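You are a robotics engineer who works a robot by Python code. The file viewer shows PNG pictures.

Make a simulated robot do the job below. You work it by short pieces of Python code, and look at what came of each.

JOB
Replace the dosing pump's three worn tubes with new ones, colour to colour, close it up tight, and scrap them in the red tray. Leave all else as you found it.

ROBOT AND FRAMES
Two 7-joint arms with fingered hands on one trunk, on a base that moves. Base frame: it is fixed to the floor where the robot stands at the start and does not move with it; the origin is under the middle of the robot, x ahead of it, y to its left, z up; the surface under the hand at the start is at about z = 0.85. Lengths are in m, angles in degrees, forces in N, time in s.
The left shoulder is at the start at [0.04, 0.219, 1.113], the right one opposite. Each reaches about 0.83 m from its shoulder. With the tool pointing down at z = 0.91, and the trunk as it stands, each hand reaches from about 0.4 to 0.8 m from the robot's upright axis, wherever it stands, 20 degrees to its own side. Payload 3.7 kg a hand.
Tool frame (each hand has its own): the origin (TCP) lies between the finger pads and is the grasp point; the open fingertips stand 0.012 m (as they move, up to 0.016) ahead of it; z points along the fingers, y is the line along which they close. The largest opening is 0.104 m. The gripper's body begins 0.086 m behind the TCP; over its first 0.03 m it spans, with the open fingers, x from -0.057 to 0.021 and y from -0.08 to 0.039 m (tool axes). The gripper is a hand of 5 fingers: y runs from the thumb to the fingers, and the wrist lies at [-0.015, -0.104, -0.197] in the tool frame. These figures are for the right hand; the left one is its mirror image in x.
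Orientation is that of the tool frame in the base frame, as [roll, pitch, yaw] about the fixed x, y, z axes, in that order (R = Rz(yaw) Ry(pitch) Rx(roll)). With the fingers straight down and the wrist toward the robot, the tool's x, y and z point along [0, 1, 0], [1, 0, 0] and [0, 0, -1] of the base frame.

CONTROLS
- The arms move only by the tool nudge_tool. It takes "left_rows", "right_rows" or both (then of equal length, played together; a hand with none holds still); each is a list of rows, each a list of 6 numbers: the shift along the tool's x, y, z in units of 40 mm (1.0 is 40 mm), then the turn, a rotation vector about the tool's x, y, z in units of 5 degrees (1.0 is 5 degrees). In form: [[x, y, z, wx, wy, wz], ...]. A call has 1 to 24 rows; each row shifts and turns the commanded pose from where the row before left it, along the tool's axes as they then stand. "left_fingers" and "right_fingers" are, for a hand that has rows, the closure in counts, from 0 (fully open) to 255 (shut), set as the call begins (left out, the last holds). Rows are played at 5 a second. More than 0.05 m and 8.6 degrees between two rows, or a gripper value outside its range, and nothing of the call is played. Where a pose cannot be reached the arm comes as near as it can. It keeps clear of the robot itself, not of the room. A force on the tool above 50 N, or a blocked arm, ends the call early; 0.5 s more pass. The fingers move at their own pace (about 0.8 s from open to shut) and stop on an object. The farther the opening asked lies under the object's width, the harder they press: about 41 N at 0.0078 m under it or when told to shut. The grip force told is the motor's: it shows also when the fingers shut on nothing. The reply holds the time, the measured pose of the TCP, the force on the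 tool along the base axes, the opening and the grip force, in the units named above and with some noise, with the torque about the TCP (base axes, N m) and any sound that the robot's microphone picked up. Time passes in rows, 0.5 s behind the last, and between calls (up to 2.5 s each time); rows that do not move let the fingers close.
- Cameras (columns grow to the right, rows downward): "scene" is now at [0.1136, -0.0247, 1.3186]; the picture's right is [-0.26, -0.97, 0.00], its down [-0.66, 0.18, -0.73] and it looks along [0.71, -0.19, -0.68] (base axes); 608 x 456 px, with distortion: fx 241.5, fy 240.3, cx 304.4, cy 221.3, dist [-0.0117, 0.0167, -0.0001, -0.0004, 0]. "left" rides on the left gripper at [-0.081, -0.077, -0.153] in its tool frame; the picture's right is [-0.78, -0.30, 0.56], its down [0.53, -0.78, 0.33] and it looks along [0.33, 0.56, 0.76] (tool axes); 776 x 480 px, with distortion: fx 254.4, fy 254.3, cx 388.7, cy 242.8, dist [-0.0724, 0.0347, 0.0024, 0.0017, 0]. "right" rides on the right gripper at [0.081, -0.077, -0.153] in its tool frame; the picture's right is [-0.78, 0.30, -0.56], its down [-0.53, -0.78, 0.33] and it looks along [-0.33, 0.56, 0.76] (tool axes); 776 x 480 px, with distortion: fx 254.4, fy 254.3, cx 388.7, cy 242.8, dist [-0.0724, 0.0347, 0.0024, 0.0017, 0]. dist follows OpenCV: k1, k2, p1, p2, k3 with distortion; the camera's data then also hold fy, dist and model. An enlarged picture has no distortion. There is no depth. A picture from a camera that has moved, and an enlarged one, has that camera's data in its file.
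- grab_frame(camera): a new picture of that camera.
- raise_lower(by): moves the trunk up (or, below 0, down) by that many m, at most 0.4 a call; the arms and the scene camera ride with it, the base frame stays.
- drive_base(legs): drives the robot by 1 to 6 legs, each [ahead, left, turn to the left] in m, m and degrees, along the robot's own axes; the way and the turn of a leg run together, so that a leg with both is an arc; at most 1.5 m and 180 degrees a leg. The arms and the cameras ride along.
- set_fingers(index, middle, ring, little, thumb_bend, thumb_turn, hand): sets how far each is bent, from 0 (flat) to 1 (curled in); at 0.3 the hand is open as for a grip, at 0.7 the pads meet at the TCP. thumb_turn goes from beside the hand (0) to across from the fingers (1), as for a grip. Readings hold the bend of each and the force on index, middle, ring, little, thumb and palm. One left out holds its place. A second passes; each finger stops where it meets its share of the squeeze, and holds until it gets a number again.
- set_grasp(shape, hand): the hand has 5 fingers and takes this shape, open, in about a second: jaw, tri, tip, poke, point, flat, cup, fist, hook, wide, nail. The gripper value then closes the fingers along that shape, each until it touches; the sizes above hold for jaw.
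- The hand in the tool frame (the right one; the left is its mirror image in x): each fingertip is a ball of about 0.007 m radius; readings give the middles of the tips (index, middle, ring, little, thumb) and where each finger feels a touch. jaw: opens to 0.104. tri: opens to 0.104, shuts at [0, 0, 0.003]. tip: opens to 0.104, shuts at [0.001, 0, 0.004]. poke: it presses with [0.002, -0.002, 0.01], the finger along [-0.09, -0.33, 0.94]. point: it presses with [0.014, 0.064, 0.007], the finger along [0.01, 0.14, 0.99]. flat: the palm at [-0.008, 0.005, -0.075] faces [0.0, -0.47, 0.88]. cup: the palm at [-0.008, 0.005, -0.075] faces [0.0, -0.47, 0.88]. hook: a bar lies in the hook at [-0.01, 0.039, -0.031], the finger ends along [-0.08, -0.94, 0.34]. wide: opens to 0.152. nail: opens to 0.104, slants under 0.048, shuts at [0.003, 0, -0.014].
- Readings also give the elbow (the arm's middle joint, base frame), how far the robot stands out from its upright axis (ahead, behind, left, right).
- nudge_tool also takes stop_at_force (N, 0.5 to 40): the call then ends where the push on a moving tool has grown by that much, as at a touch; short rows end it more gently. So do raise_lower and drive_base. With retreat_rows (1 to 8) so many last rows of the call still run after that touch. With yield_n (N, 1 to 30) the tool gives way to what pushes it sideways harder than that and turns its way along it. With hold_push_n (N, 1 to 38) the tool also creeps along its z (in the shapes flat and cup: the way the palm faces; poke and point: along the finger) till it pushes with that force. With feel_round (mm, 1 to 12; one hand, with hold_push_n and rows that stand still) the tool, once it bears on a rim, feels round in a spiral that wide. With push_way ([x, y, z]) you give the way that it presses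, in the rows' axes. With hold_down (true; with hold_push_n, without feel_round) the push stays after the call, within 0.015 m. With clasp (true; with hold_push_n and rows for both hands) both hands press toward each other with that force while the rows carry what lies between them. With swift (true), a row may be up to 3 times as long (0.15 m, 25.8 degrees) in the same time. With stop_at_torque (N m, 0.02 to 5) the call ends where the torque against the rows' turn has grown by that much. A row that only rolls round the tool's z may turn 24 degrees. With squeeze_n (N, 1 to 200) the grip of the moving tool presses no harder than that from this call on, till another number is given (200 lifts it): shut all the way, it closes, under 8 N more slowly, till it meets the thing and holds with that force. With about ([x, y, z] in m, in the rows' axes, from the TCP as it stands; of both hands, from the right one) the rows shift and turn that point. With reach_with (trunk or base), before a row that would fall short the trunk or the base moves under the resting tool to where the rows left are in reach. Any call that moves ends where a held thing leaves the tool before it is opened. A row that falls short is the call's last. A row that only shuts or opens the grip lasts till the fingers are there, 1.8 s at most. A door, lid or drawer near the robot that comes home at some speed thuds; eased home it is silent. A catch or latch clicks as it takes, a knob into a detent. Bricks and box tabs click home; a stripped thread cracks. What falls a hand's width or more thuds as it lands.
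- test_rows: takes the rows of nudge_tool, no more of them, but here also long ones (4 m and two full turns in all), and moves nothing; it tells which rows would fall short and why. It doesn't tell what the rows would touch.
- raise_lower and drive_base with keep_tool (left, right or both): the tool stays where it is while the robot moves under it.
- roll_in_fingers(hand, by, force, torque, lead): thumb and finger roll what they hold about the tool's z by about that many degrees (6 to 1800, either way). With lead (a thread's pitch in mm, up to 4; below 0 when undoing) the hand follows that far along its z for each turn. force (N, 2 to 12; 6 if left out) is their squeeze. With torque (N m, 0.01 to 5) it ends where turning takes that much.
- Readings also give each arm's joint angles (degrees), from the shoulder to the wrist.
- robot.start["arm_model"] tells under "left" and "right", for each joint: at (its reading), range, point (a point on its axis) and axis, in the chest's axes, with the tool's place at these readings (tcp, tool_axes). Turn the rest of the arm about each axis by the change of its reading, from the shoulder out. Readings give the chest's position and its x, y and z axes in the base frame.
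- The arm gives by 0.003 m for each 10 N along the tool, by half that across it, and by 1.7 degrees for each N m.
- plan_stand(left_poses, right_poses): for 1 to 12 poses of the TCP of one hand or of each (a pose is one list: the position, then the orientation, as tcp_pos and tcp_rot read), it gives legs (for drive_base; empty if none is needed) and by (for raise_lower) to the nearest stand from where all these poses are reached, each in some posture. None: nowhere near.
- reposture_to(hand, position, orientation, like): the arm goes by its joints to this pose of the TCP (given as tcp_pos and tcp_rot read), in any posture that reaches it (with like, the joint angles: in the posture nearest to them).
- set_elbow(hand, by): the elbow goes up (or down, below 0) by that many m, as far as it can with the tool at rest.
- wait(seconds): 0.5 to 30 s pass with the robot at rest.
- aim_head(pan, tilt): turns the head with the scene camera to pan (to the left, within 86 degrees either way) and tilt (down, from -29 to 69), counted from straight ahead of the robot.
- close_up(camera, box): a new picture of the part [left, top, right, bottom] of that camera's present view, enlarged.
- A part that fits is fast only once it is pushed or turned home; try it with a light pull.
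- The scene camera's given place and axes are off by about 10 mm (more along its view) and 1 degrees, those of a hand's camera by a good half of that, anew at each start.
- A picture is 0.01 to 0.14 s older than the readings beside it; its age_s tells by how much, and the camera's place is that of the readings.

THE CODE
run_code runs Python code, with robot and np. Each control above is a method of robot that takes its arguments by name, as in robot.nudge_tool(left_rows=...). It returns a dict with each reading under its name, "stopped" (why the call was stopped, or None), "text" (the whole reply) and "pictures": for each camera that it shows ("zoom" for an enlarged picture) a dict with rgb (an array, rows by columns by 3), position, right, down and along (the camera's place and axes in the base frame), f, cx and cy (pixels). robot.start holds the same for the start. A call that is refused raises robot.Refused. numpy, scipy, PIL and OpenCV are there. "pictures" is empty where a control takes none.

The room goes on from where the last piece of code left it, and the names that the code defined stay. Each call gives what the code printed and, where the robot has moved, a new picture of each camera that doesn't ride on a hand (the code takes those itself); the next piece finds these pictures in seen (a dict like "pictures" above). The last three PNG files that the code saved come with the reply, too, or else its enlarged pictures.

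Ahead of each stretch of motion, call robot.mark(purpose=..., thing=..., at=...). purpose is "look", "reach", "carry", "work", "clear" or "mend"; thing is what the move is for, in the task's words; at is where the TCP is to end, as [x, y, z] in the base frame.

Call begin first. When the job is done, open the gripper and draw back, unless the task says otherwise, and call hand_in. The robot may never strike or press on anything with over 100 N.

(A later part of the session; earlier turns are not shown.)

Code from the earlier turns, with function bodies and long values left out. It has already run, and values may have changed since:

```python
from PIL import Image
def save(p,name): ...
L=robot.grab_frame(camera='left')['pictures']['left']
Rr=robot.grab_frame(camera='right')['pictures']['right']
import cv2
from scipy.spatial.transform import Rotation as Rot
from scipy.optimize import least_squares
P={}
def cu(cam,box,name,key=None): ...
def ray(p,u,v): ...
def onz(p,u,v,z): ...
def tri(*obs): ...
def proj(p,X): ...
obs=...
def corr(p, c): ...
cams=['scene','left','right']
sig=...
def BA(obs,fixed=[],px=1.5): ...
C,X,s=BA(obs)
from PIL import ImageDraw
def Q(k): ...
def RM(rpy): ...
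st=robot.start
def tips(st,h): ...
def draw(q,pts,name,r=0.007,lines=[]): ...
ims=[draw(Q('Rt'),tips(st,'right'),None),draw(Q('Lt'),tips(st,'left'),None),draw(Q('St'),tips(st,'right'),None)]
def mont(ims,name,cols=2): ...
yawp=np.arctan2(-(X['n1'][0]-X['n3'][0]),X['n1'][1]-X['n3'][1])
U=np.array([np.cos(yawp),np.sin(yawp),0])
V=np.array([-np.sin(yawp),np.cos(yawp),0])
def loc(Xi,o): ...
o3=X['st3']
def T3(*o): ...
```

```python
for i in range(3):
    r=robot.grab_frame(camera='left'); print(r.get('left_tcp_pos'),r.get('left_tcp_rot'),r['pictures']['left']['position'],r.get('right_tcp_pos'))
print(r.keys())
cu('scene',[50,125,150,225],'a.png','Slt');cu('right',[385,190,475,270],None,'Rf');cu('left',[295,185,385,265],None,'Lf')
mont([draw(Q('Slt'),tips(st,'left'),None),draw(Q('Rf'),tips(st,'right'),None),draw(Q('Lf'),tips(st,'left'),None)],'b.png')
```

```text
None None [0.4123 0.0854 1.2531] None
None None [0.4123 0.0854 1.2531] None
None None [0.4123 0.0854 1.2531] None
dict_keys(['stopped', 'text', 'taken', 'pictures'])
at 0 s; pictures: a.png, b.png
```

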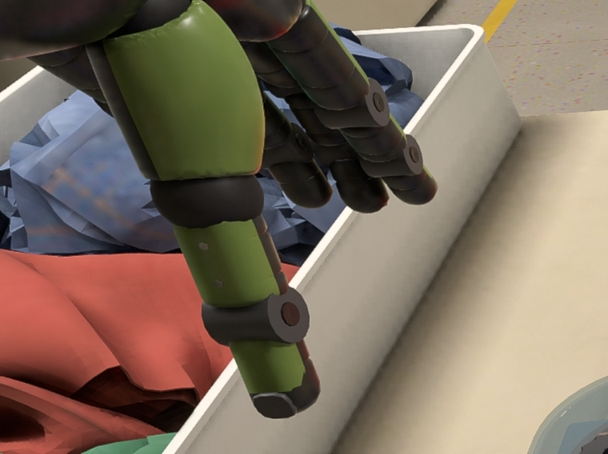

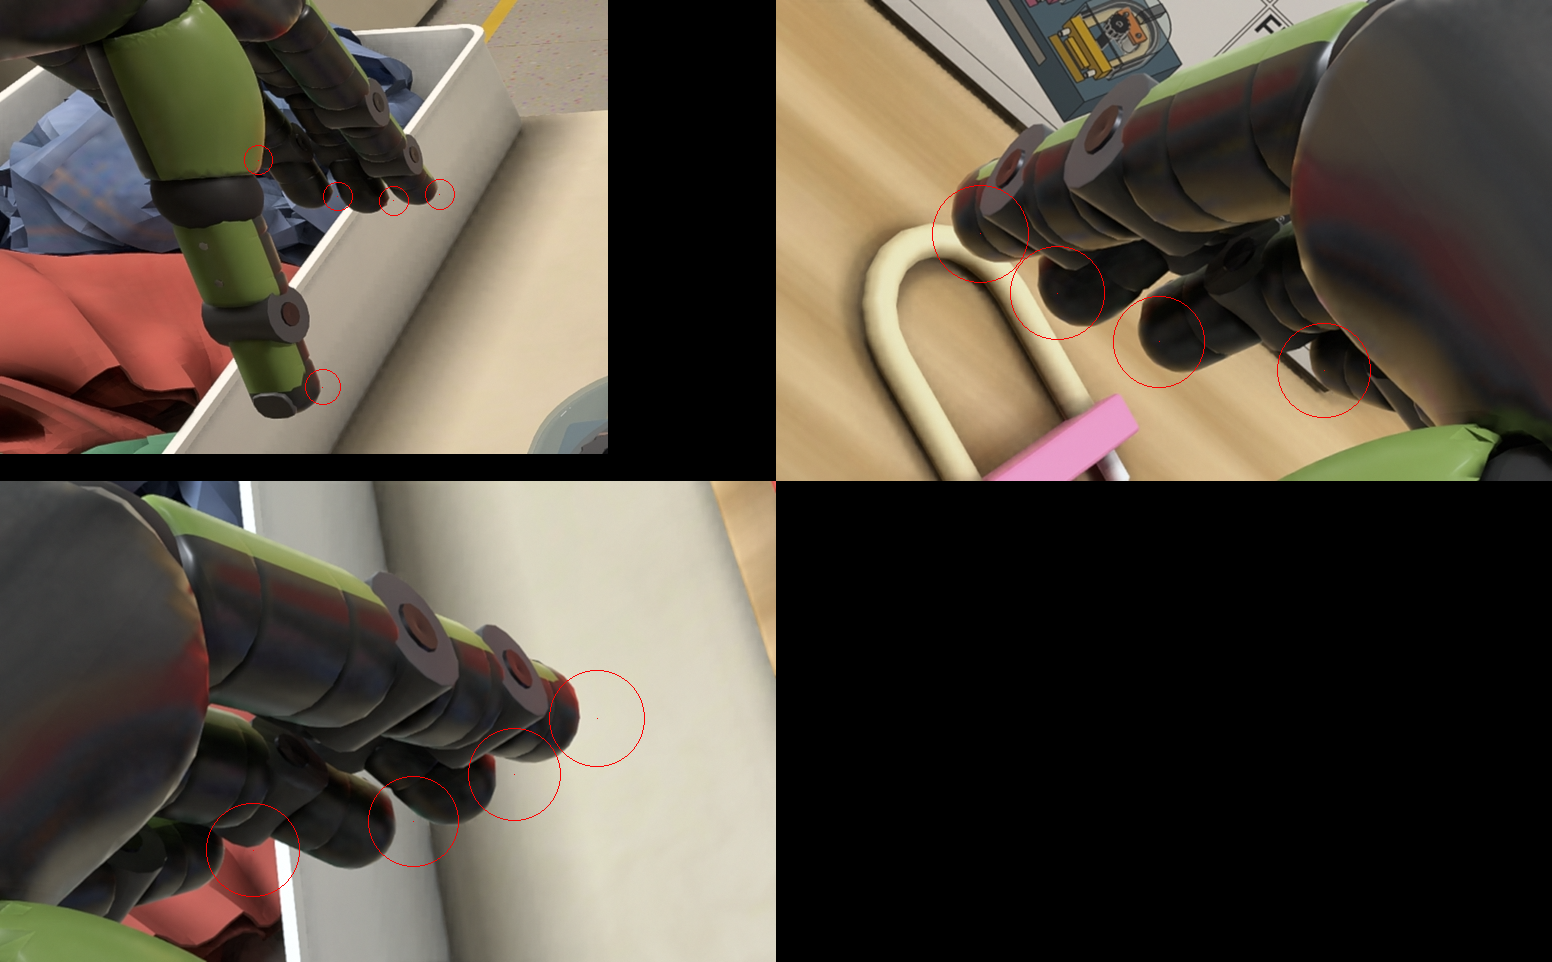

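```python
def camR(p):
    Rm=np.stack([p['right'],p['down'],p['along']],1);U_,_,Vt=np.linalg.svd(Rm);return U_@Vt
mR=RM(st['right_tcp_rot']).T@camR(Rr); mL=RM(st['left_tcp_rot']).T@camR(L)
Mx=np.diag([-1,1,1.]); 
mLm=Mx@mL@Mx
print(mR,mLm,np.degrees(Rot.from_matrix(mR.T@mLm).as_rotvec()))
mRa=Rot.from_matrix([mR,mLm]).mean().as_matrix()
MOUNT={'right':(np.array([0.081,-0.077,-0.153]),mRa),'left':(np.array([-0.081,-0.077,-0.153]),Mx@mRa@Mx)}
def toolpose(p,h):
    t,m=MOUNT[h]; Rt=camR(p)@m.T; return np.array(p['position'])-Rt@t,Rt
TP={'right':toolpose(Rr,'right'),'left':toolpose(L,'left')}
print(TP)
tipn=np.array([[0.006,0.059,0.003],[-0.011,0.059,0.004],[-0.028,0.06,0],[-0.043,0.057,-0.019],[0,-0.0595,0.002]])
def W(h,x): 
    x=np.array(x)*([1,1,1] if h=='right' else [-1,1,1]); return TP[h][0]+TP[h][1]@x
fixed=[]
for k,h,l in [('Slt','left',[(0,414,184),(1,366,191),(2,309,187),(4,295,390)]),('St','right',[(0,127,128),(1,187,124),(2,247,101),(4,335,352)]),
  ('Rf','right',[(0,224,216),(1,311,280),(2,408,326)]),('Lf','left',[(0,533,235),(1,450,297),(2,350,341)]),('Rt','right',[(4,288,285)]),('Lt','left',[(4,438,290)])]:
    for i,u,v in l: fixed.append((k,u,v,W(h,tipn[i]),5 if k[0]!='S' else 3))
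hobs={'cap':[('Rt','right',347,174),('Lt','left',373,181),('St','right',301,248),('Slt','left',290,314)],
 's1':[('Rt','right',571,217),('Lt','left',138,219),('St','right',355,132),('Slt','left',203,246)],
 's2':[('Rt','right',498,255),('Lt','left',215,258),('St','right',357,186),('Slt','left',219,283)],
 'ic1':[('Rf','right',1102-776,130),('Lf','left',420,628-481),('Slt','left',378,102)],
 'ic2':[('Rf','right',1011-776,167),('Lf','left',517,667-481),('Slt','left',414,155)]}
def BA(obs,fixed,hobs,px=1.5):
    names=list(obs);hn=list(hobs)
    X0=np.array([tri(*[(P[k],u,v) for k,u,v in obs[n]])[0] for n in names])
    H0=np.array([[0,-.06,-.02] if n[0]!='i' else [0.01,.06,-.03] for n in hn])
    def res(x):
        C={c:x[6*i:6*i+6] for i,c in enumerate(cams)}
        Q={k:corr(P[k],C[P[k]['cam']]) for k in P}
        Xa=x[18:].reshape(-1,3); r=[]
        for n,Xi in zip(names,Xa):
            for k,u,v in obs[n]: r+=list((proj(Q[k],Xi)[0]-[u,v])/px)
        for n,Xi in zip(hn,Xa[len(names):]):
            for k,h,u,v in hobs[n]: r+=list((proj(Q[k],W(h,Xi))[0]-[u,v])/2.5)
        for k,u,v,Xi,s in fixed: r+=list((proj(Q[k],Xi)[0]-[u,v])/s)
        for c in cams: r+=list(C[c]/np.array(sig[c]))
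        return np.array(r)
    s=least_squares(res,np.r_[np.zeros(18),X0.ravel(),H0.ravel()],loss='soft_l1',x_scale=0.01)
    C={c:s.x[6*i:6*i+6] for i,c in enumerate(cams)}
    return C,dict(zip(names+hn,s.x[18:].reshape(-1,3))),s
C,X,s=BA(obs,fixed,hobs)
for c in C: print(c,C[c][:3]*1000,np.degrees(C[c][3:]))
for n in X: print(n,X[n])
print(np.sqrt(np.mean(s.fun**2)),np.round(s.fun[-18-2*len(fixed)-36:],1))
```

```text
[[-0.7761 -0.5345 -0.3345]
 [ 0.2946 -0.7764  0.5572]
 [-0.5575  0.3339  0.76  ]] [[-0.7772 -0.5344 -0.3323]
 [ 0.296  -0.7765  0.5563]
 [-0.5552  0.334   0.7617]] [-0.0058 -0.1679  0.0112]
{'right': (array([ 0.4949, -0.2116,  1.1084]), array([[ 0.0004,  1.    , -0.0027],
       [ 1.    , -0.0004, -0.0012],
       [-0.0012, -0.0027, -1.    ]])), 'left': (array([0.4889, 0.1665, 1.1   ]), array([[ 0.0004,  1.    , -0.0025],
       [ 1.    , -0.0004,  0.0006],
       [ 0.0006, -0.0025, -1.    ]]))}
scene [ 4.9312 -4.3072 15.2676] [-0.6135  0.4281 -0.2741]
left [7.258  1.6408 3.5059] [-0.2892  0.4934 -0.705 ]
right [ 0.6996 -0.5354  4.8691] [-0.5096 -0.1562 -0.0194]
p3l [ 0.5436 -0.0831  0.9484]
p3r [ 0.5409 -0.1153  0.9481]
st3 [ 0.5065 -0.0966  0.9705]
l3bl [ 0.452  -0.0563  0.9155]
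l3br [ 0.4464 -0.1267  0.9153]
l3tr [ 0.4579 -0.127   0.9171]
l3tl [ 0.4658 -0.0578  0.9162]
c3l [ 0.4967 -0.0485  0.9559]
c3r [ 0.4892 -0.1423  0.9562]
bfr [ 0.5941 -0.1656  0.9137]
p2l [0.5532 0.032  0.9488]
p2r [0.5509 0.0003 0.948 ]
st2 [0.5163 0.019  0.9692]
l2bl [0.4615 0.0588 0.9151]
l2br [ 0.4559 -0.0113  0.9155]
c2l [0.5069 0.0673 0.9552]
c2r [ 0.4993 -0.0276  0.9556]
p1r [0.5596 0.1149 0.9483]
l1bl [0.4713 0.1736 0.9155]
l1br [0.4657 0.1039 0.9142]
l1tl [0.4853 0.1735 0.9136]
c1l [0.5169 0.183  0.9547]
c1r [0.5083 0.0879 0.9553]
n1 [0.5245 0.1337 0.9744]
n2 [0.516  0.0189 0.9732]
n3 [ 0.5062 -0.0964  0.9739]
cap [ 0.0087 -0.0517 -0.0187]
s1 [ 0.0007 -0.0516 -0.043 ]
s2 [-0.0001 -0.0548 -0.033 ]
ic1 [ 0.0155  0.0449 -0.0358]
ic2 [ 0.0128  0.0551 -0.0109]
0.6201258204019839 [-0.1 -0.1 -0.2  0.2 -0.2  0.5 -0.1 -0.5 -0.1  0.1 -0.3 -0.1  0.1  0.5  0.3 -0.6 -0.2 -0.2 -0.2  0.2  0.   0.3  0.  -0.3  0.5  0.2  0.4 -0.1  0.2
 -0.2  0.7  0.   0.7  0.1  0.2 -0.3  0.5  0.5 -0.1  0.9 -0.2  0.6 -2.4 -0.1 -0.5 -0.6 -0.3 -0.3 -0.1 -0.4  1.1 -0.8 -0.6 -0.4 -1.1  0.2  0.3  0.5
  0.9 -0.2  1.   0.6  0.4  0.9  0.5 -1.2 -0.5  0.   0.8 -0.7  1.5 -1.   0.7 -0.5  2.4  0.5  0.7 -0.8  1.4 -2.   0.2 -0.2  1.  -1.5 -0.4 -0.1]
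at 0 s; pictures: none, as the robot has not moved
```

```python
yawp=np.arctan2(-(X['n1'][0]-X['n3'][0]),X['n1'][1]-X['n3'][1]); print(np.degrees(yawp))
U=np.array([np.cos(yawp),np.sin(yawp),0]);V=np.array([-np.sin(yawp),np.cos(yawp),0])
o3=X['st3']
print('tab front top left',T3(('L3',358,151),('R3',447,117),('S3',273,96)))
print('tab back top right',T3(('L3',329,88),('R3',527,80),('S3',294,45)))
print('bridge top FL',T3(('L3',367,381),('R3',191,241),('S3',204,313)))
print('bridge top BR',T3(('L3',625,233),('R3',446,338),('S3',425,254)))
print('blue corner',T3(('Rb',384,232),('Sn',194,220)))
print('blue corner2',T3(('Rb',414,236),('Sn',174,228)))
print('pink corner',T3(('Rb',507,148),('Sn',180,140)))
print('rest',T3(('Rb',326,103),('Sn',74,207)))
print('rest',T3(('Rb',358,126),('Sn',103,204)))
print('rest',T3(('Rb',480,213),('Sn',219,193)))
S0=robot.grab_frame(camera='scene')['pictures']['scene'];S0['cam']='scene';P['S0']=S0
L['cam']='left';Rr['cam']='right';P['L0']=L;P['R0']=Rr
cu('scene',[120,110,500,395],None,'Sall')
def topview(q,z,xr,yr,res=0.001,grid=0.05):
    xs=np.arange(xr[1],xr[0],-res);ys=np.arange(yr[1],yr[0],-res)
    XX,YY=np.meshgrid(xs,ys,indexing='ij')
    uv=proj(q,np.stack([XX.ravel(),YY.ravel(),np.full(XX.size,z)],1)).astype(np.float32)
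    im=cv2.remap(q['rgb'],uv[:,0].reshape(XX.shape),uv[:,1].reshape(XX.shape),cv2.INTER_CUBIC)
    im=Image.fromarray(im);d=ImageDraw.Draw(im)
    if grid:
        for x in np.arange(np.ceil(xr[0]/grid)*grid,xr[1],grid):
            v=(xr[1]-x)/res;d.line([0,v,im.size[0],v],fill=(0,255,255));d.text((0,v),'%.3f'%x,fill=(255,0,0))
        for y in np.arange(np.ceil(yr[0]/grid)*grid,yr[1],grid):
            u=(yr[1]-y)/res;d.line([u,0,u,im.size[1]],fill=(0,255,255));d.text((u,0),'%.3f'%y,fill=(255,0,0))
    return im
topview(Q('Sall'),0.86,[0.35,0.95],[-0.7,0.35],0.0008).save('a.png')
topview(Q('R0'),0.86,[0.35,0.95],[-0.7,0.35],0.0008).save('b.png')
topview(Q('L0'),0.86,[0.35,0.95],[-0.7,0.35],0.0008).save('c.png')
```

```text
-4.5388063840578905
tab front top left (array([ 0.5471, -0.0936,  0.9704]), array([0.0403, 0.0062, 0.9704]), [0.2, 0.5, 0.4])
tab back top right (array([ 0.5768, -0.1072,  0.9698]), array([ 0.071 , -0.005 ,  0.9698]), [0.3, 0.4, 0.3])
bridge top FL (array([ 0.4806, -0.0538,  0.9335]), array([-0.0292,  0.0406,  0.9335]), [0.6, 0.1, 0.5])
bridge top BR (array([ 0.4876, -0.1356,  0.9346]), array([-0.0157, -0.0404,  0.9346]), [0.2, 0.3, 0.4])
blue corner (array([ 0.5559, -0.2992,  0.8865]), array([ 0.0653, -0.1981,  0.8865]), [7.1, 7.1])
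blue corner2 (array([ 0.5691, -0.3081,  0.8703]), array([ 0.0792, -0.2059,  0.8703]), [5.6, 5.6])
pink corner (array([ 0.6202, -0.3279,  0.8985]), array([ 0.1317, -0.2216,  0.8985]), [3.5, 3.5])
rest (array([ 0.6051, -0.2476,  0.869 ]), array([ 0.1102, -0.1428,  0.869 ]), [0.1, 0.1])
rest (array([ 0.6035, -0.2671,  0.8687]), array([ 0.1102, -0.1623,  0.8687]), [0.2, 0.2])
rest (array([ 0.5984, -0.3478,  0.8651]), array([ 0.1115, -0.2432,  0.8651]), [0.6, 0.6])
at 0 s; pictures: a.png, b.png, c.png
```

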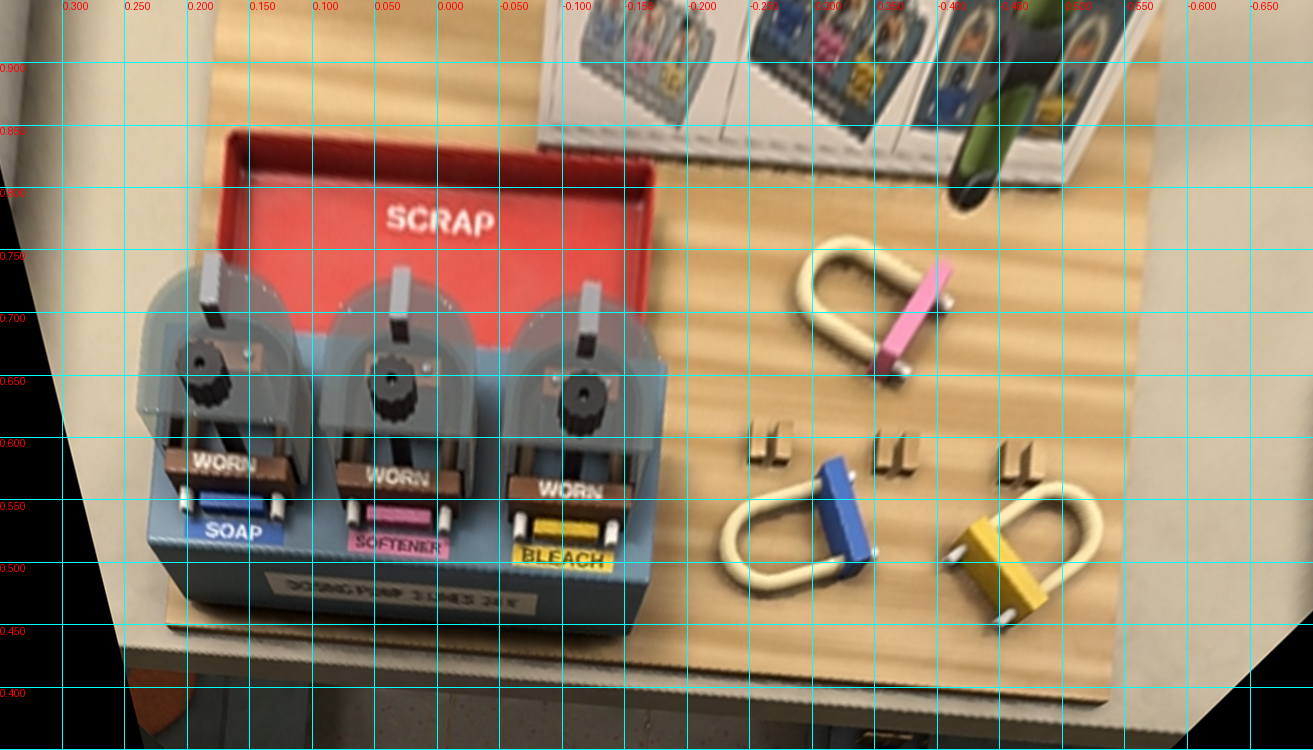

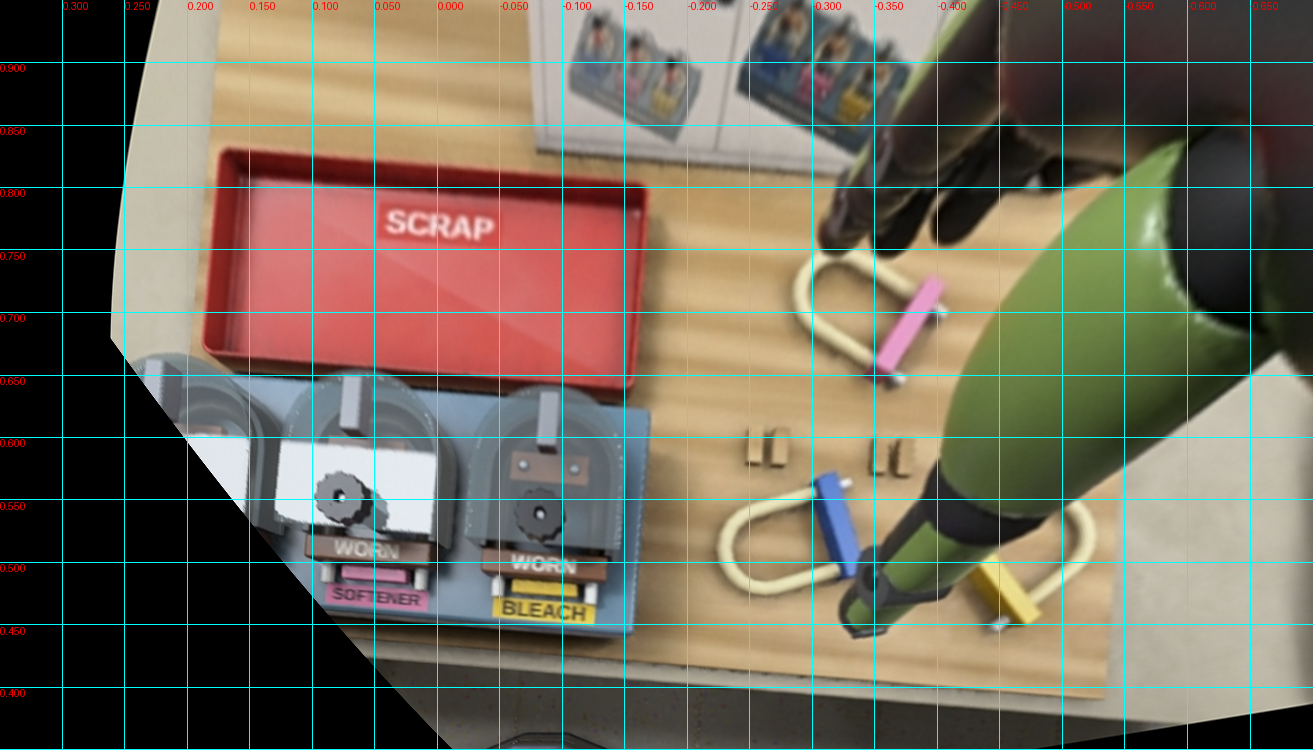

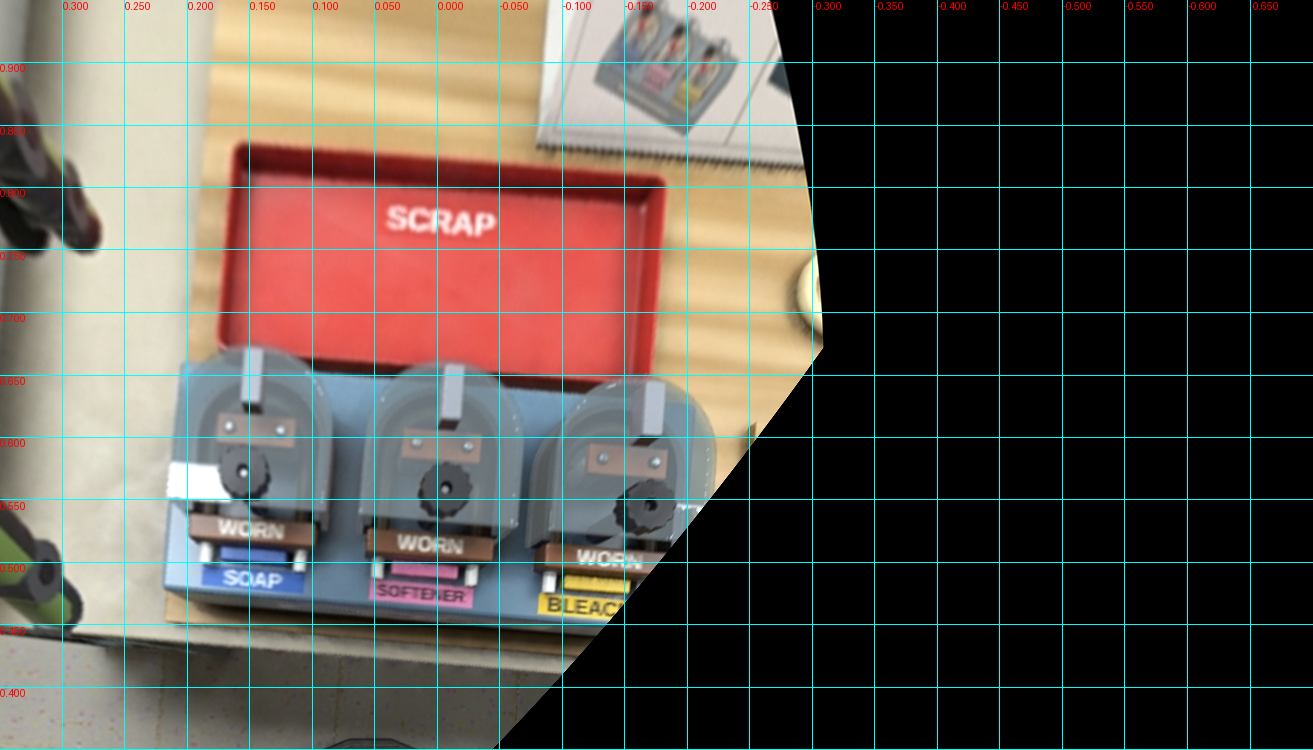

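```python
ST={3:np.array([0.5064,-0.0965,0]),2:np.array([0.5158,0.0187,0]),1:np.array([0.5248,0.1337,0])}
def PH(i,u,v,z): return ST[i]+U*u+V*v+np.array([0,0,z])
def circ(c,r,n=36): return [c+r*np.array([np.cos(a),np.sin(a),0]) for a in np.linspace(0,2*np.pi,n+1)]
def boxl(f,u0,u1,v0,v1,z0,z1):
    ls=[[f(u0,v0,z),f(u1,v0,z),f(u1,v1,z),f(u0,v1,z),f(u0,v0,z)] for z in (z0,z1)]
    return ls+[[f(u,v,z0),f(u,v,z1)] for u in (u0,u1) for v in (v0,v1)]
def headl(i):
    f=lambda u,v,z:PH(i,u,v,z)
    return [circ(f(0,0,0.974),0.015),circ(f(0,0,0.962),0.015)]+boxl(f,0.040,0.071,-.005,.005,0.9555,0.970)+boxl(f,-0.030,-0.015,-.041,.041,0.9155,0.934)
mont([draw(Q('S1'),[],None,lines=headl(1)),draw(Q('S3'),[],None,lines=headl(3)),draw(Q('L3'),[],None,lines=headl(3)),draw(Q('R2'),[],None,lines=headl(2))],'a.png')
def Rphi(phi,lean=0):
    a=np.radians(phi); y=np.array([np.cos(a),np.sin(a),0]);z=np.array([0,0,-1.]);return np.stack([np.cross(y,z),y,z],1)@Rot.from_rotvec([np.radians(lean),0,0]).as_matrix()
CUR={h:(TP[h][0].copy(),TP[h][1].copy()) for h in TP}
def rows_from(p0,R0,poses):
    rows=[]
    for p,Rm in poses:
        rows.append([float(a) for a in np.r_[R0.T@(p-p0)/0.04,np.degrees(Rot.from_matrix(R0.T@Rm).as_rotvec())/5]]);p0,R0=p,Rm
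    return rows
def test(h,lst):
    r=robot.test_rows(**{h+'_rows':rows_from(*CUR[h],[(np.array(p),Rphi(f)) for p,f in lst])}); print(r['text'])
test('right',[([.506,-.0965,.965],45),([.592,-.265,.95],45),([.592,-.265,.875],45),([.484,-.078,1.0],-4.5),([.484,-.078,.93],-4.5),([.66,-.1,.95],-4.5),([.66,-.1,.88],-4.5),([.49,-.448,.95],-53),([.49,-.448,.875],-53)])
test('right',[([.525,.134,.965],45),([.502,.15,.93],-4.5),([.68,.12,.95],-4.5),([.68,.12,.88],-4.5),([.527,-.32,.97],50),([.527,-.32,.875],105),([.685,-.375,.875],60)])
test('left',[([.57,.13,1.0],-94.5),([.57,.13,.965],-94.5),([.555,-.1,.965],-94.5),([.55,.36,1.1],-94.5)])
```

```text
right hand would fall short: row 2, 3, 4 (row 2: joint 7 at its end (1 is at the shoulder); short by 0.131 m and 1.0 degrees; another posture of the arm reaches the last pose; with reach_with the robot looks for a place from which the rows are in reach)
right fingertips at the last pose, as now bent (base frame): [[0.529, -0.49, 0.874], [0.516, -0.501, 0.873], [0.502, -0.511, 0.877], [0.489, -0.519, 0.896], [0.454, -0.4, 0.875]]
right hand would fall short: row 2, 3, 4, 5, 6, 7 (row 2: the arm would meet the other arm; short by 0.012 m and 13.0 degrees; no clear posture reaches the last pose from here; it does with the base 0.1 m ahead and 0.0 to the left; it does with the tool turned by [-15.0, -26.0, 0.0] degrees about the base axes; with reach_with the robot looks for a place from which the rows are in reach)
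right fingertips at the last pose, as now bent (base frame): [[0.708, -0.321, 0.874], [0.723, -0.329, 0.873], [0.738, -0.337, 0.877], [0.75, -0.346, 0.896], [0.655, -0.425, 0.875]]
left hand would fall short: row 4 (row 4: joint 6 at its end (1 is at the shoulder); short by 0.012 m and 0.0 degrees; the last pose is in reach with the trunk moved by 0.05 m; with reach_with the robot looks for a place from which the rows are in reach)
left fingertips at the last pose, as now bent (base frame): [[0.539, 0.303, 1.098], [0.556, 0.301, 1.097], [0.573, 0.299, 1.101], [0.588, 0.301, 1.12], [0.554, 0.42, 1.099]]
at 0 s; pictures: scene, a.png
```

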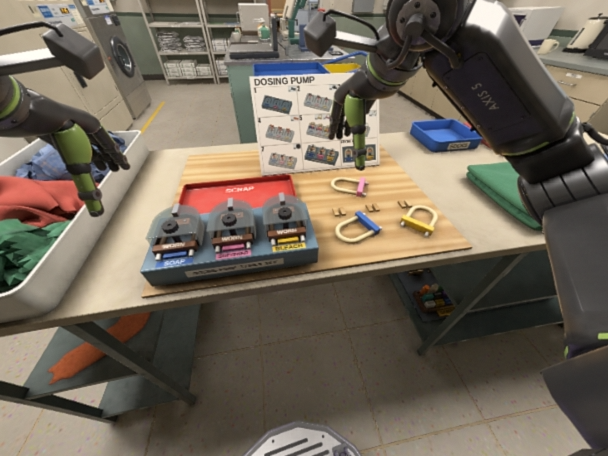

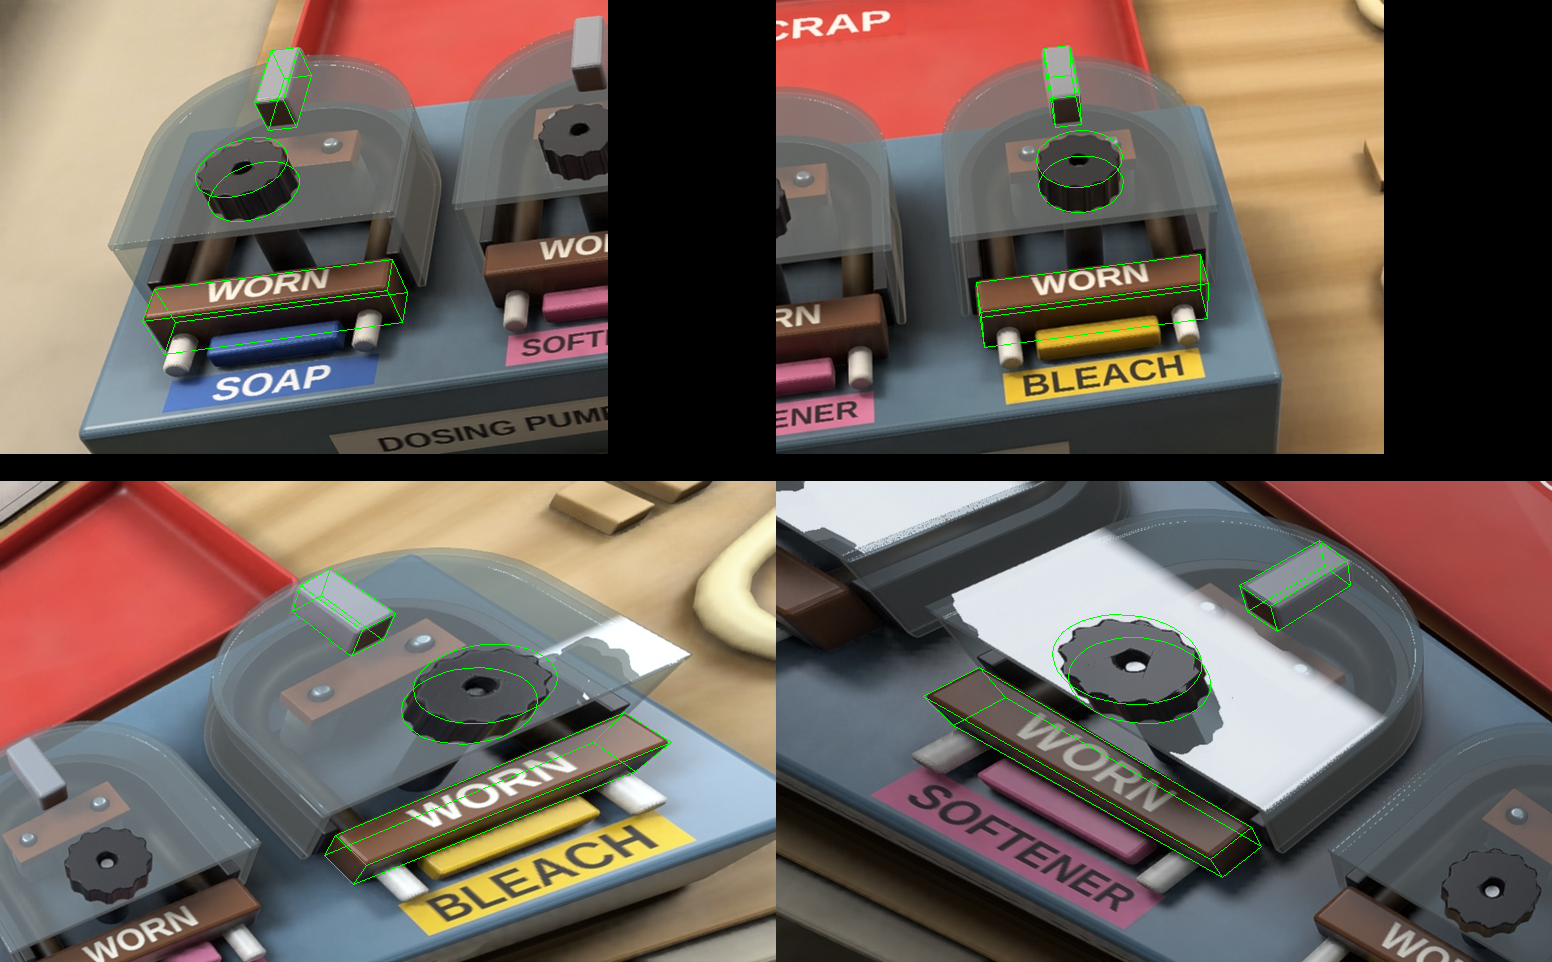

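```python
AM=st['arm_model']
def fk(h,q,chest=np.array([0.0028,0.0008,1.1131]),allp=False):
    m=AM[h];T=np.eye(4);pts=[]
    for i in range(7):
        a=np.array(m['axis'][i]);a/=np.linalg.norm(a);p=np.array(m['point'][i])
        pts.append((T@np.r_[p,1])[:3]+chest)
        Rj=Rot.from_rotvec(a*np.radians(q[i]-m['at'][i])).as_matrix()
        A=np.eye(4);A[:3,:3]=Rj;A[:3,3]=p-Rj@p;T=T@A
    p=(T@np.r_[m['tcp'],1])[:3]+chest;Rm=T[:3,:3]@np.array(m['tool_axes']).T
    return (p,Rm,pts) if allp else (p,Rm)
print(fk('right',st['right_joint angles']))
def ik(h,p,Rm,q0,dz=0,dx=0,dy=0,w=0.002):
    rg=np.array(AM[h]['range']);ch=np.array([0.0028+dx,0.0008+dy,1.1131+dz]);mid=rg.mean(1);half=(rg[:,1]-rg[:,0])/2
    def f(q):
        pp,RR=fk(h,q,ch)
        lim=np.maximum(0,np.abs(q-mid)-(half-25))/25
        return np.r_[(pp-p)*100,Rot.from_matrix(RR@Rm.T).as_rotvec()*30,0.1*lim**2,w*0.05*(q-q0)]
    s=least_squares(f,np.clip(q0,rg[:,0]+1e-3,rg[:,1]-1e-3),bounds=(rg[:,0],rg[:,1]),max_nfev=60)
    e=np.linalg.norm(s.fun[:6]); return s.x,e,(half-np.abs(s.x-mid)).min()
qR=np.array(st['right_joint angles']);qL=np.array(st['left_joint angles'])
import time;t=time.time()
poses={'nut3':([.506,-.0965,.967],[0,45,85]),'nut1':([.525,.134,.967],[0,45,85]),'rest':([.592,-.265,.875],[0,25,45,85]),'br3':([.484,-.078,.93],[-4.5,85]),'br1':([.502,.15,.93],[-4.5,85]),
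'tray1':([.68,.12,.88],[-4.5,40]),'tray3':([.66,-.1,.88],[-4.5,40]),'yel':([.49,-.448,.875],[-53,37]),'blue':([.527,-.32,.875],[15,105]),'pink':([.685,-.375,.875],[-30,60])}
qF=qR.copy();qF[4]+=180;qF[5]*=-1;qF[6]+=180
for n,(p,fs) in poses.items():
    for f in fs:
        out=[]
        for q0 in (qR,qF):
            q,e,m=ik('right',np.array(p),Rphi(f),q0); out.append('%s e%.2f m%.0f'%(np.round(q).astype(int),e,m))
        print(n,f,*out)
print(time.time()-t)
```

```text
(array([ 0.4923, -0.2104,  1.1126]), array([[ 0.0004,  1.    ,  0.0033],
       [ 1.    , -0.0004, -0.0011],
       [-0.0011,  0.0033, -1.    ]]))
nut3 0 [  85   35  -75  111 -125   92 -109] e0.00 m23 [ 85  35 -75 111  55 -92  71] e0.00 m23
nut3 45 [ 105   44 -100  104  -90   52 -162] e0.00 m10 [ 72  38 -56 104  72 -79  13] e0.00 m36
nut3 85 [ 134   27 -147  117  -90    6 -172] e12.50 m0 [ 75  34 -57  86  97 -84 -36] e0.00 m31
nut1 0 [  96   -6  -88   74 -121   86  -99] e0.00 m17 [ 96  -6 -88  74  59 -86  81] e0.00 m17
nut1 45 [  93    5  -85   77 -106   63 -149] e0.00 m23 [ 88   4 -78  77  68 -68  30] e0.00 m27
nut1 85 [ 102    9  -99   88  -90   44 -172] e9.12 m0 [ 89   1 -77  59 100 -68 -30] e0.00 m24
rest 0 [  59   46  -52   92 -133   75 -144] e0.00 m28 [ 57  44 -48  92  45 -76  35] e0.00 m39
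rest 25 [  98   52 -110   85  -90   40 -170] e0.00 m2 [ 67  51 -63  85  71 -61   6] e0.00 m54
rest 45 [ 111   49 -131   94  -90   26 -172] e6.68 m0 [ 68  48 -61  75  88 -64 -25] e0.00 m51
rest 85 [ 115   43 -147  102 -116    5 -172] e18.17 m0 [ 75  34 -61  45 103 -87 -78] e0.00 m28
br3 -4.5 [  86   32  -83  115 -128   92  -96] e0.00 m23 [ 86  32 -83 115  52 -93  84] e0.00 m22
br3 85 [ 130   25 -147  117  -91    4 -172] e10.11 m0 [ 70  35 -58  93  94 -79 -33] e0.00 m36
br1 -4.5 [  92   -9  -89   75 -125   90  -91] e0.00 m14 [ 92  -9 -89  75  55 -90  89] e0.00 m14
br1 85 [ 101    6 -103   88  -90   40 -172] e7.45 m0 [ 81   0 -73  65  90 -68 -25] e0.00 m23
tray1 -4.5 [  86  -23  -90   18 -122   60 -126] e1.76 m0 [ 86 -23 -90  18  58 -60  54] e1.76 m0
tray1 40 [  88  -10  -99   34  -90   45 -172] e2.89 m0 [ 85 -21 -70   8  76 -51 -15] e1.30 m2
tray3 -4.5 [  77   19  -73   68 -135   73 -126] e0.00 m29 [ 75  19 -70  68  42 -75  52] e0.00 m40
tray3 40 [  93   26 -104   69  -90   42 -172] e2.76 m0 [ 74  21 -64  58  72 -62  -9] e0.00 m44
yel -53 [  65   70  -67  104 -135   88  -95] e0.00 m27 [ 58  69 -59 104  43 -90  83] e0.00 m25
yel 37 [ 128   75 -147  106 -102   32 -172] e9.96 m0 [ 47  74 -43  83 101 -63 -38] e0.00 m52
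blue 15 [  71   68  -74  102 -110   55 -158] e0.00 m14 [ 44  59 -37 102  62 -69  15] e0.00 m42
blue 105 [  81   25 -147    2 -164 -109 -122] e9.30 m0 [ 82  45 -82  52 120 -94 -98] e0.00 m21
pink -30 [  75   36  -65   54 -136   69 -132] e0.00 m28 [ 73  36 -62  54  42 -70  47] e0.00 m45
pink 60 [ 112   44 -147   84 -102    6 -172] e18.06 m0 [ 84  26 -68   8 106 -77 -83] e3.77 m6
12.027661561965942
at 0 s; pictures: none, as the robot has not moved
```

```python
def rpy(Rm): return [float(a) for a in Rot.from_matrix(Rm).as_euler('xyz',degrees=True)]
RP=[([.506,-.0965,.967],60),([.525,.134,.967],60),([.592,-.265,.88],60),([.484,-.078,.93],-4.5),([.502,.15,.93],-4.5),([.502,.15,1.0],-4.5),([.71,.12,.88],-4.5),([.69,-.1,.88],-4.5),([.49,-.448,.875],-53),([.527,-.32,.875],105),([.685,-.375,.875],60)]
LP=[([.578,.13,.965],-94.5),([.56,-.1,.965],-94.5),([.56,-.1,1.05],-94.5),([.6,.33,1.07],-94.5)]
r=robot.plan_stand(right_poses=[list(p)+rpy(Rphi(f)) for p,f in RP],left_poses=[list(p)+rpy(Rphi(f)) for p,f in LP]);print(r['text'])
for dx,dy,dz in [(0.07,0,0),(0.09,0,0),(0.09,0.03,0),(0.09,0.03,0.05),(0.11,0.03,0.05),(0.09,0.0,0.05)]:
    o=[]
    for p,f in RP:
        q,e,m=ik('right',np.array(p),Rphi(f),qF,dz,dx,dy);o.append('%.0f%s'%(m,'!' if e>0.05 else ''))
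    o.append('|')
    for p,f in LP:
        q,e,m=ik('left',np.array(p),Rphi(f),qL,dz,dx,dy);o.append('%.0f%s'%(m,'!' if e>0.05 else ''))
    print(dx,dy,dz,*o)
p=cu('scene',[0,110,170,330],'a.png','Sb'); p=cu('left',[200,110,400,440],'b.png','Lb'); p=cu('scene',[230,400,380,456],'c.png','Sf')
```

```text
legs: [[0.15, 0.0, 0.0]]
by: 0.0
0.07 0 0 29 32 46 15 14 14 5 36 25 23 32 | 24 28 27 16
0.09 0 0 24 32 47 11 14 14 10 34 21 24 37 | 24 29 28 16
0.09 0.03 0 24 36 46 9 19 19 16 35 24 22 35 | 25 25 25 18
0.09 0.03 0.05 23 37 53 9 18 19 15 40 27 24 31 | 29 23 25 19
0.11 0.03 0.05 19 37 50 5 17 18 18 38 23 25 43 | 29 25 26 19
0.09 0.0 0.05 23 32 53 12 13 14 8 39 23 28 41 | 28 29 29 18
at 0 s; pictures: scene, a.png, b.png, c.png
```

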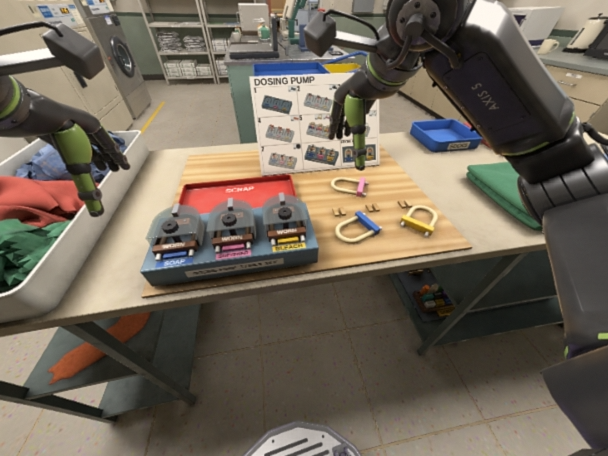

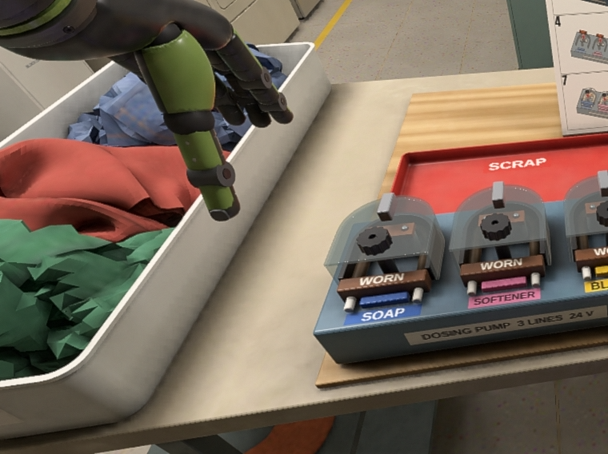

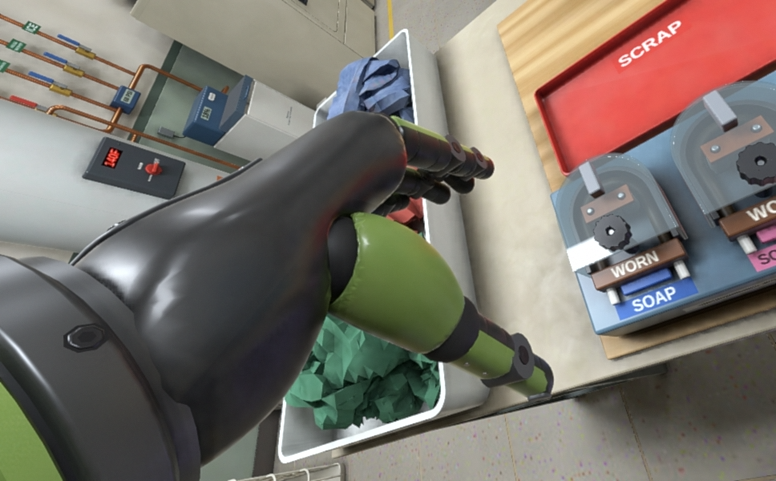

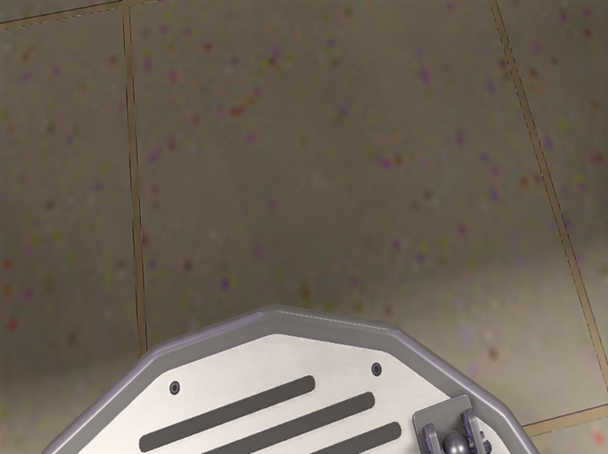

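```python
print('basket',T3(('Sb',310,44),('Lb',406,31)),T3(('Sb',78,368),('Lb',438,410)))
print('base front',onz(Q('Sf'),277,305,0.2))
cu('scene',[325,200,390,250],None,'Sblue');cu('scene',[325,165,390,210],None,'Spink');cu('scene',[390,195,450,245],None,'Syel')
cu('right',[370,215,440,290],None,'Rpink')
def tubel(c,head,z0=0.86):
    a=np.radians(head);u=np.array([np.cos(a),np.sin(a),0]);v=np.array([-np.sin(a),np.cos(a),0])
    f=lambda x,y,z:np.array([c[0],c[1],0])+u*x+v*y+np.array([0,0,z])
    ls=boxl(f,-.007,.007,-.041,.041,z0,z0+.018)
    Lc=0.058
    ls.append([f(-0.022,.0315,z0+.007),f(Lc,.0315,z0+.007)]+[f(Lc+.0315*np.sin(t),.0315*np.cos(t),z0+.007) for t in np.linspace(0,np.pi,15)]+[f(-0.022,-.0315,z0+.007)])
    return ls
TB={'blue':([0.527,-0.318],104),'pink':([0.679,-0.369],60),'yellow':([0.486,-0.443],-51)}
al=sum([tubel(*TB[k]) for k in TB],[])
mont([draw(Q(k),[],None,lines=al) for k in ['Sblue','Rb','Spink','Rpink','Syel','Rt']],'a.png')
```

```text
basket (array([1.0693, 0.3034, 0.9545]), array([0.5295, 0.4432, 0.9545]), [0.7, 0.7]) (array([0.4623, 0.3722, 0.9397]), array([-0.0811,  0.4638,  0.9397]), [4.8, 4.8])
base front [ 0.2545 -0.0561  0.2   ]
at 0 s; pictures: a.png
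```

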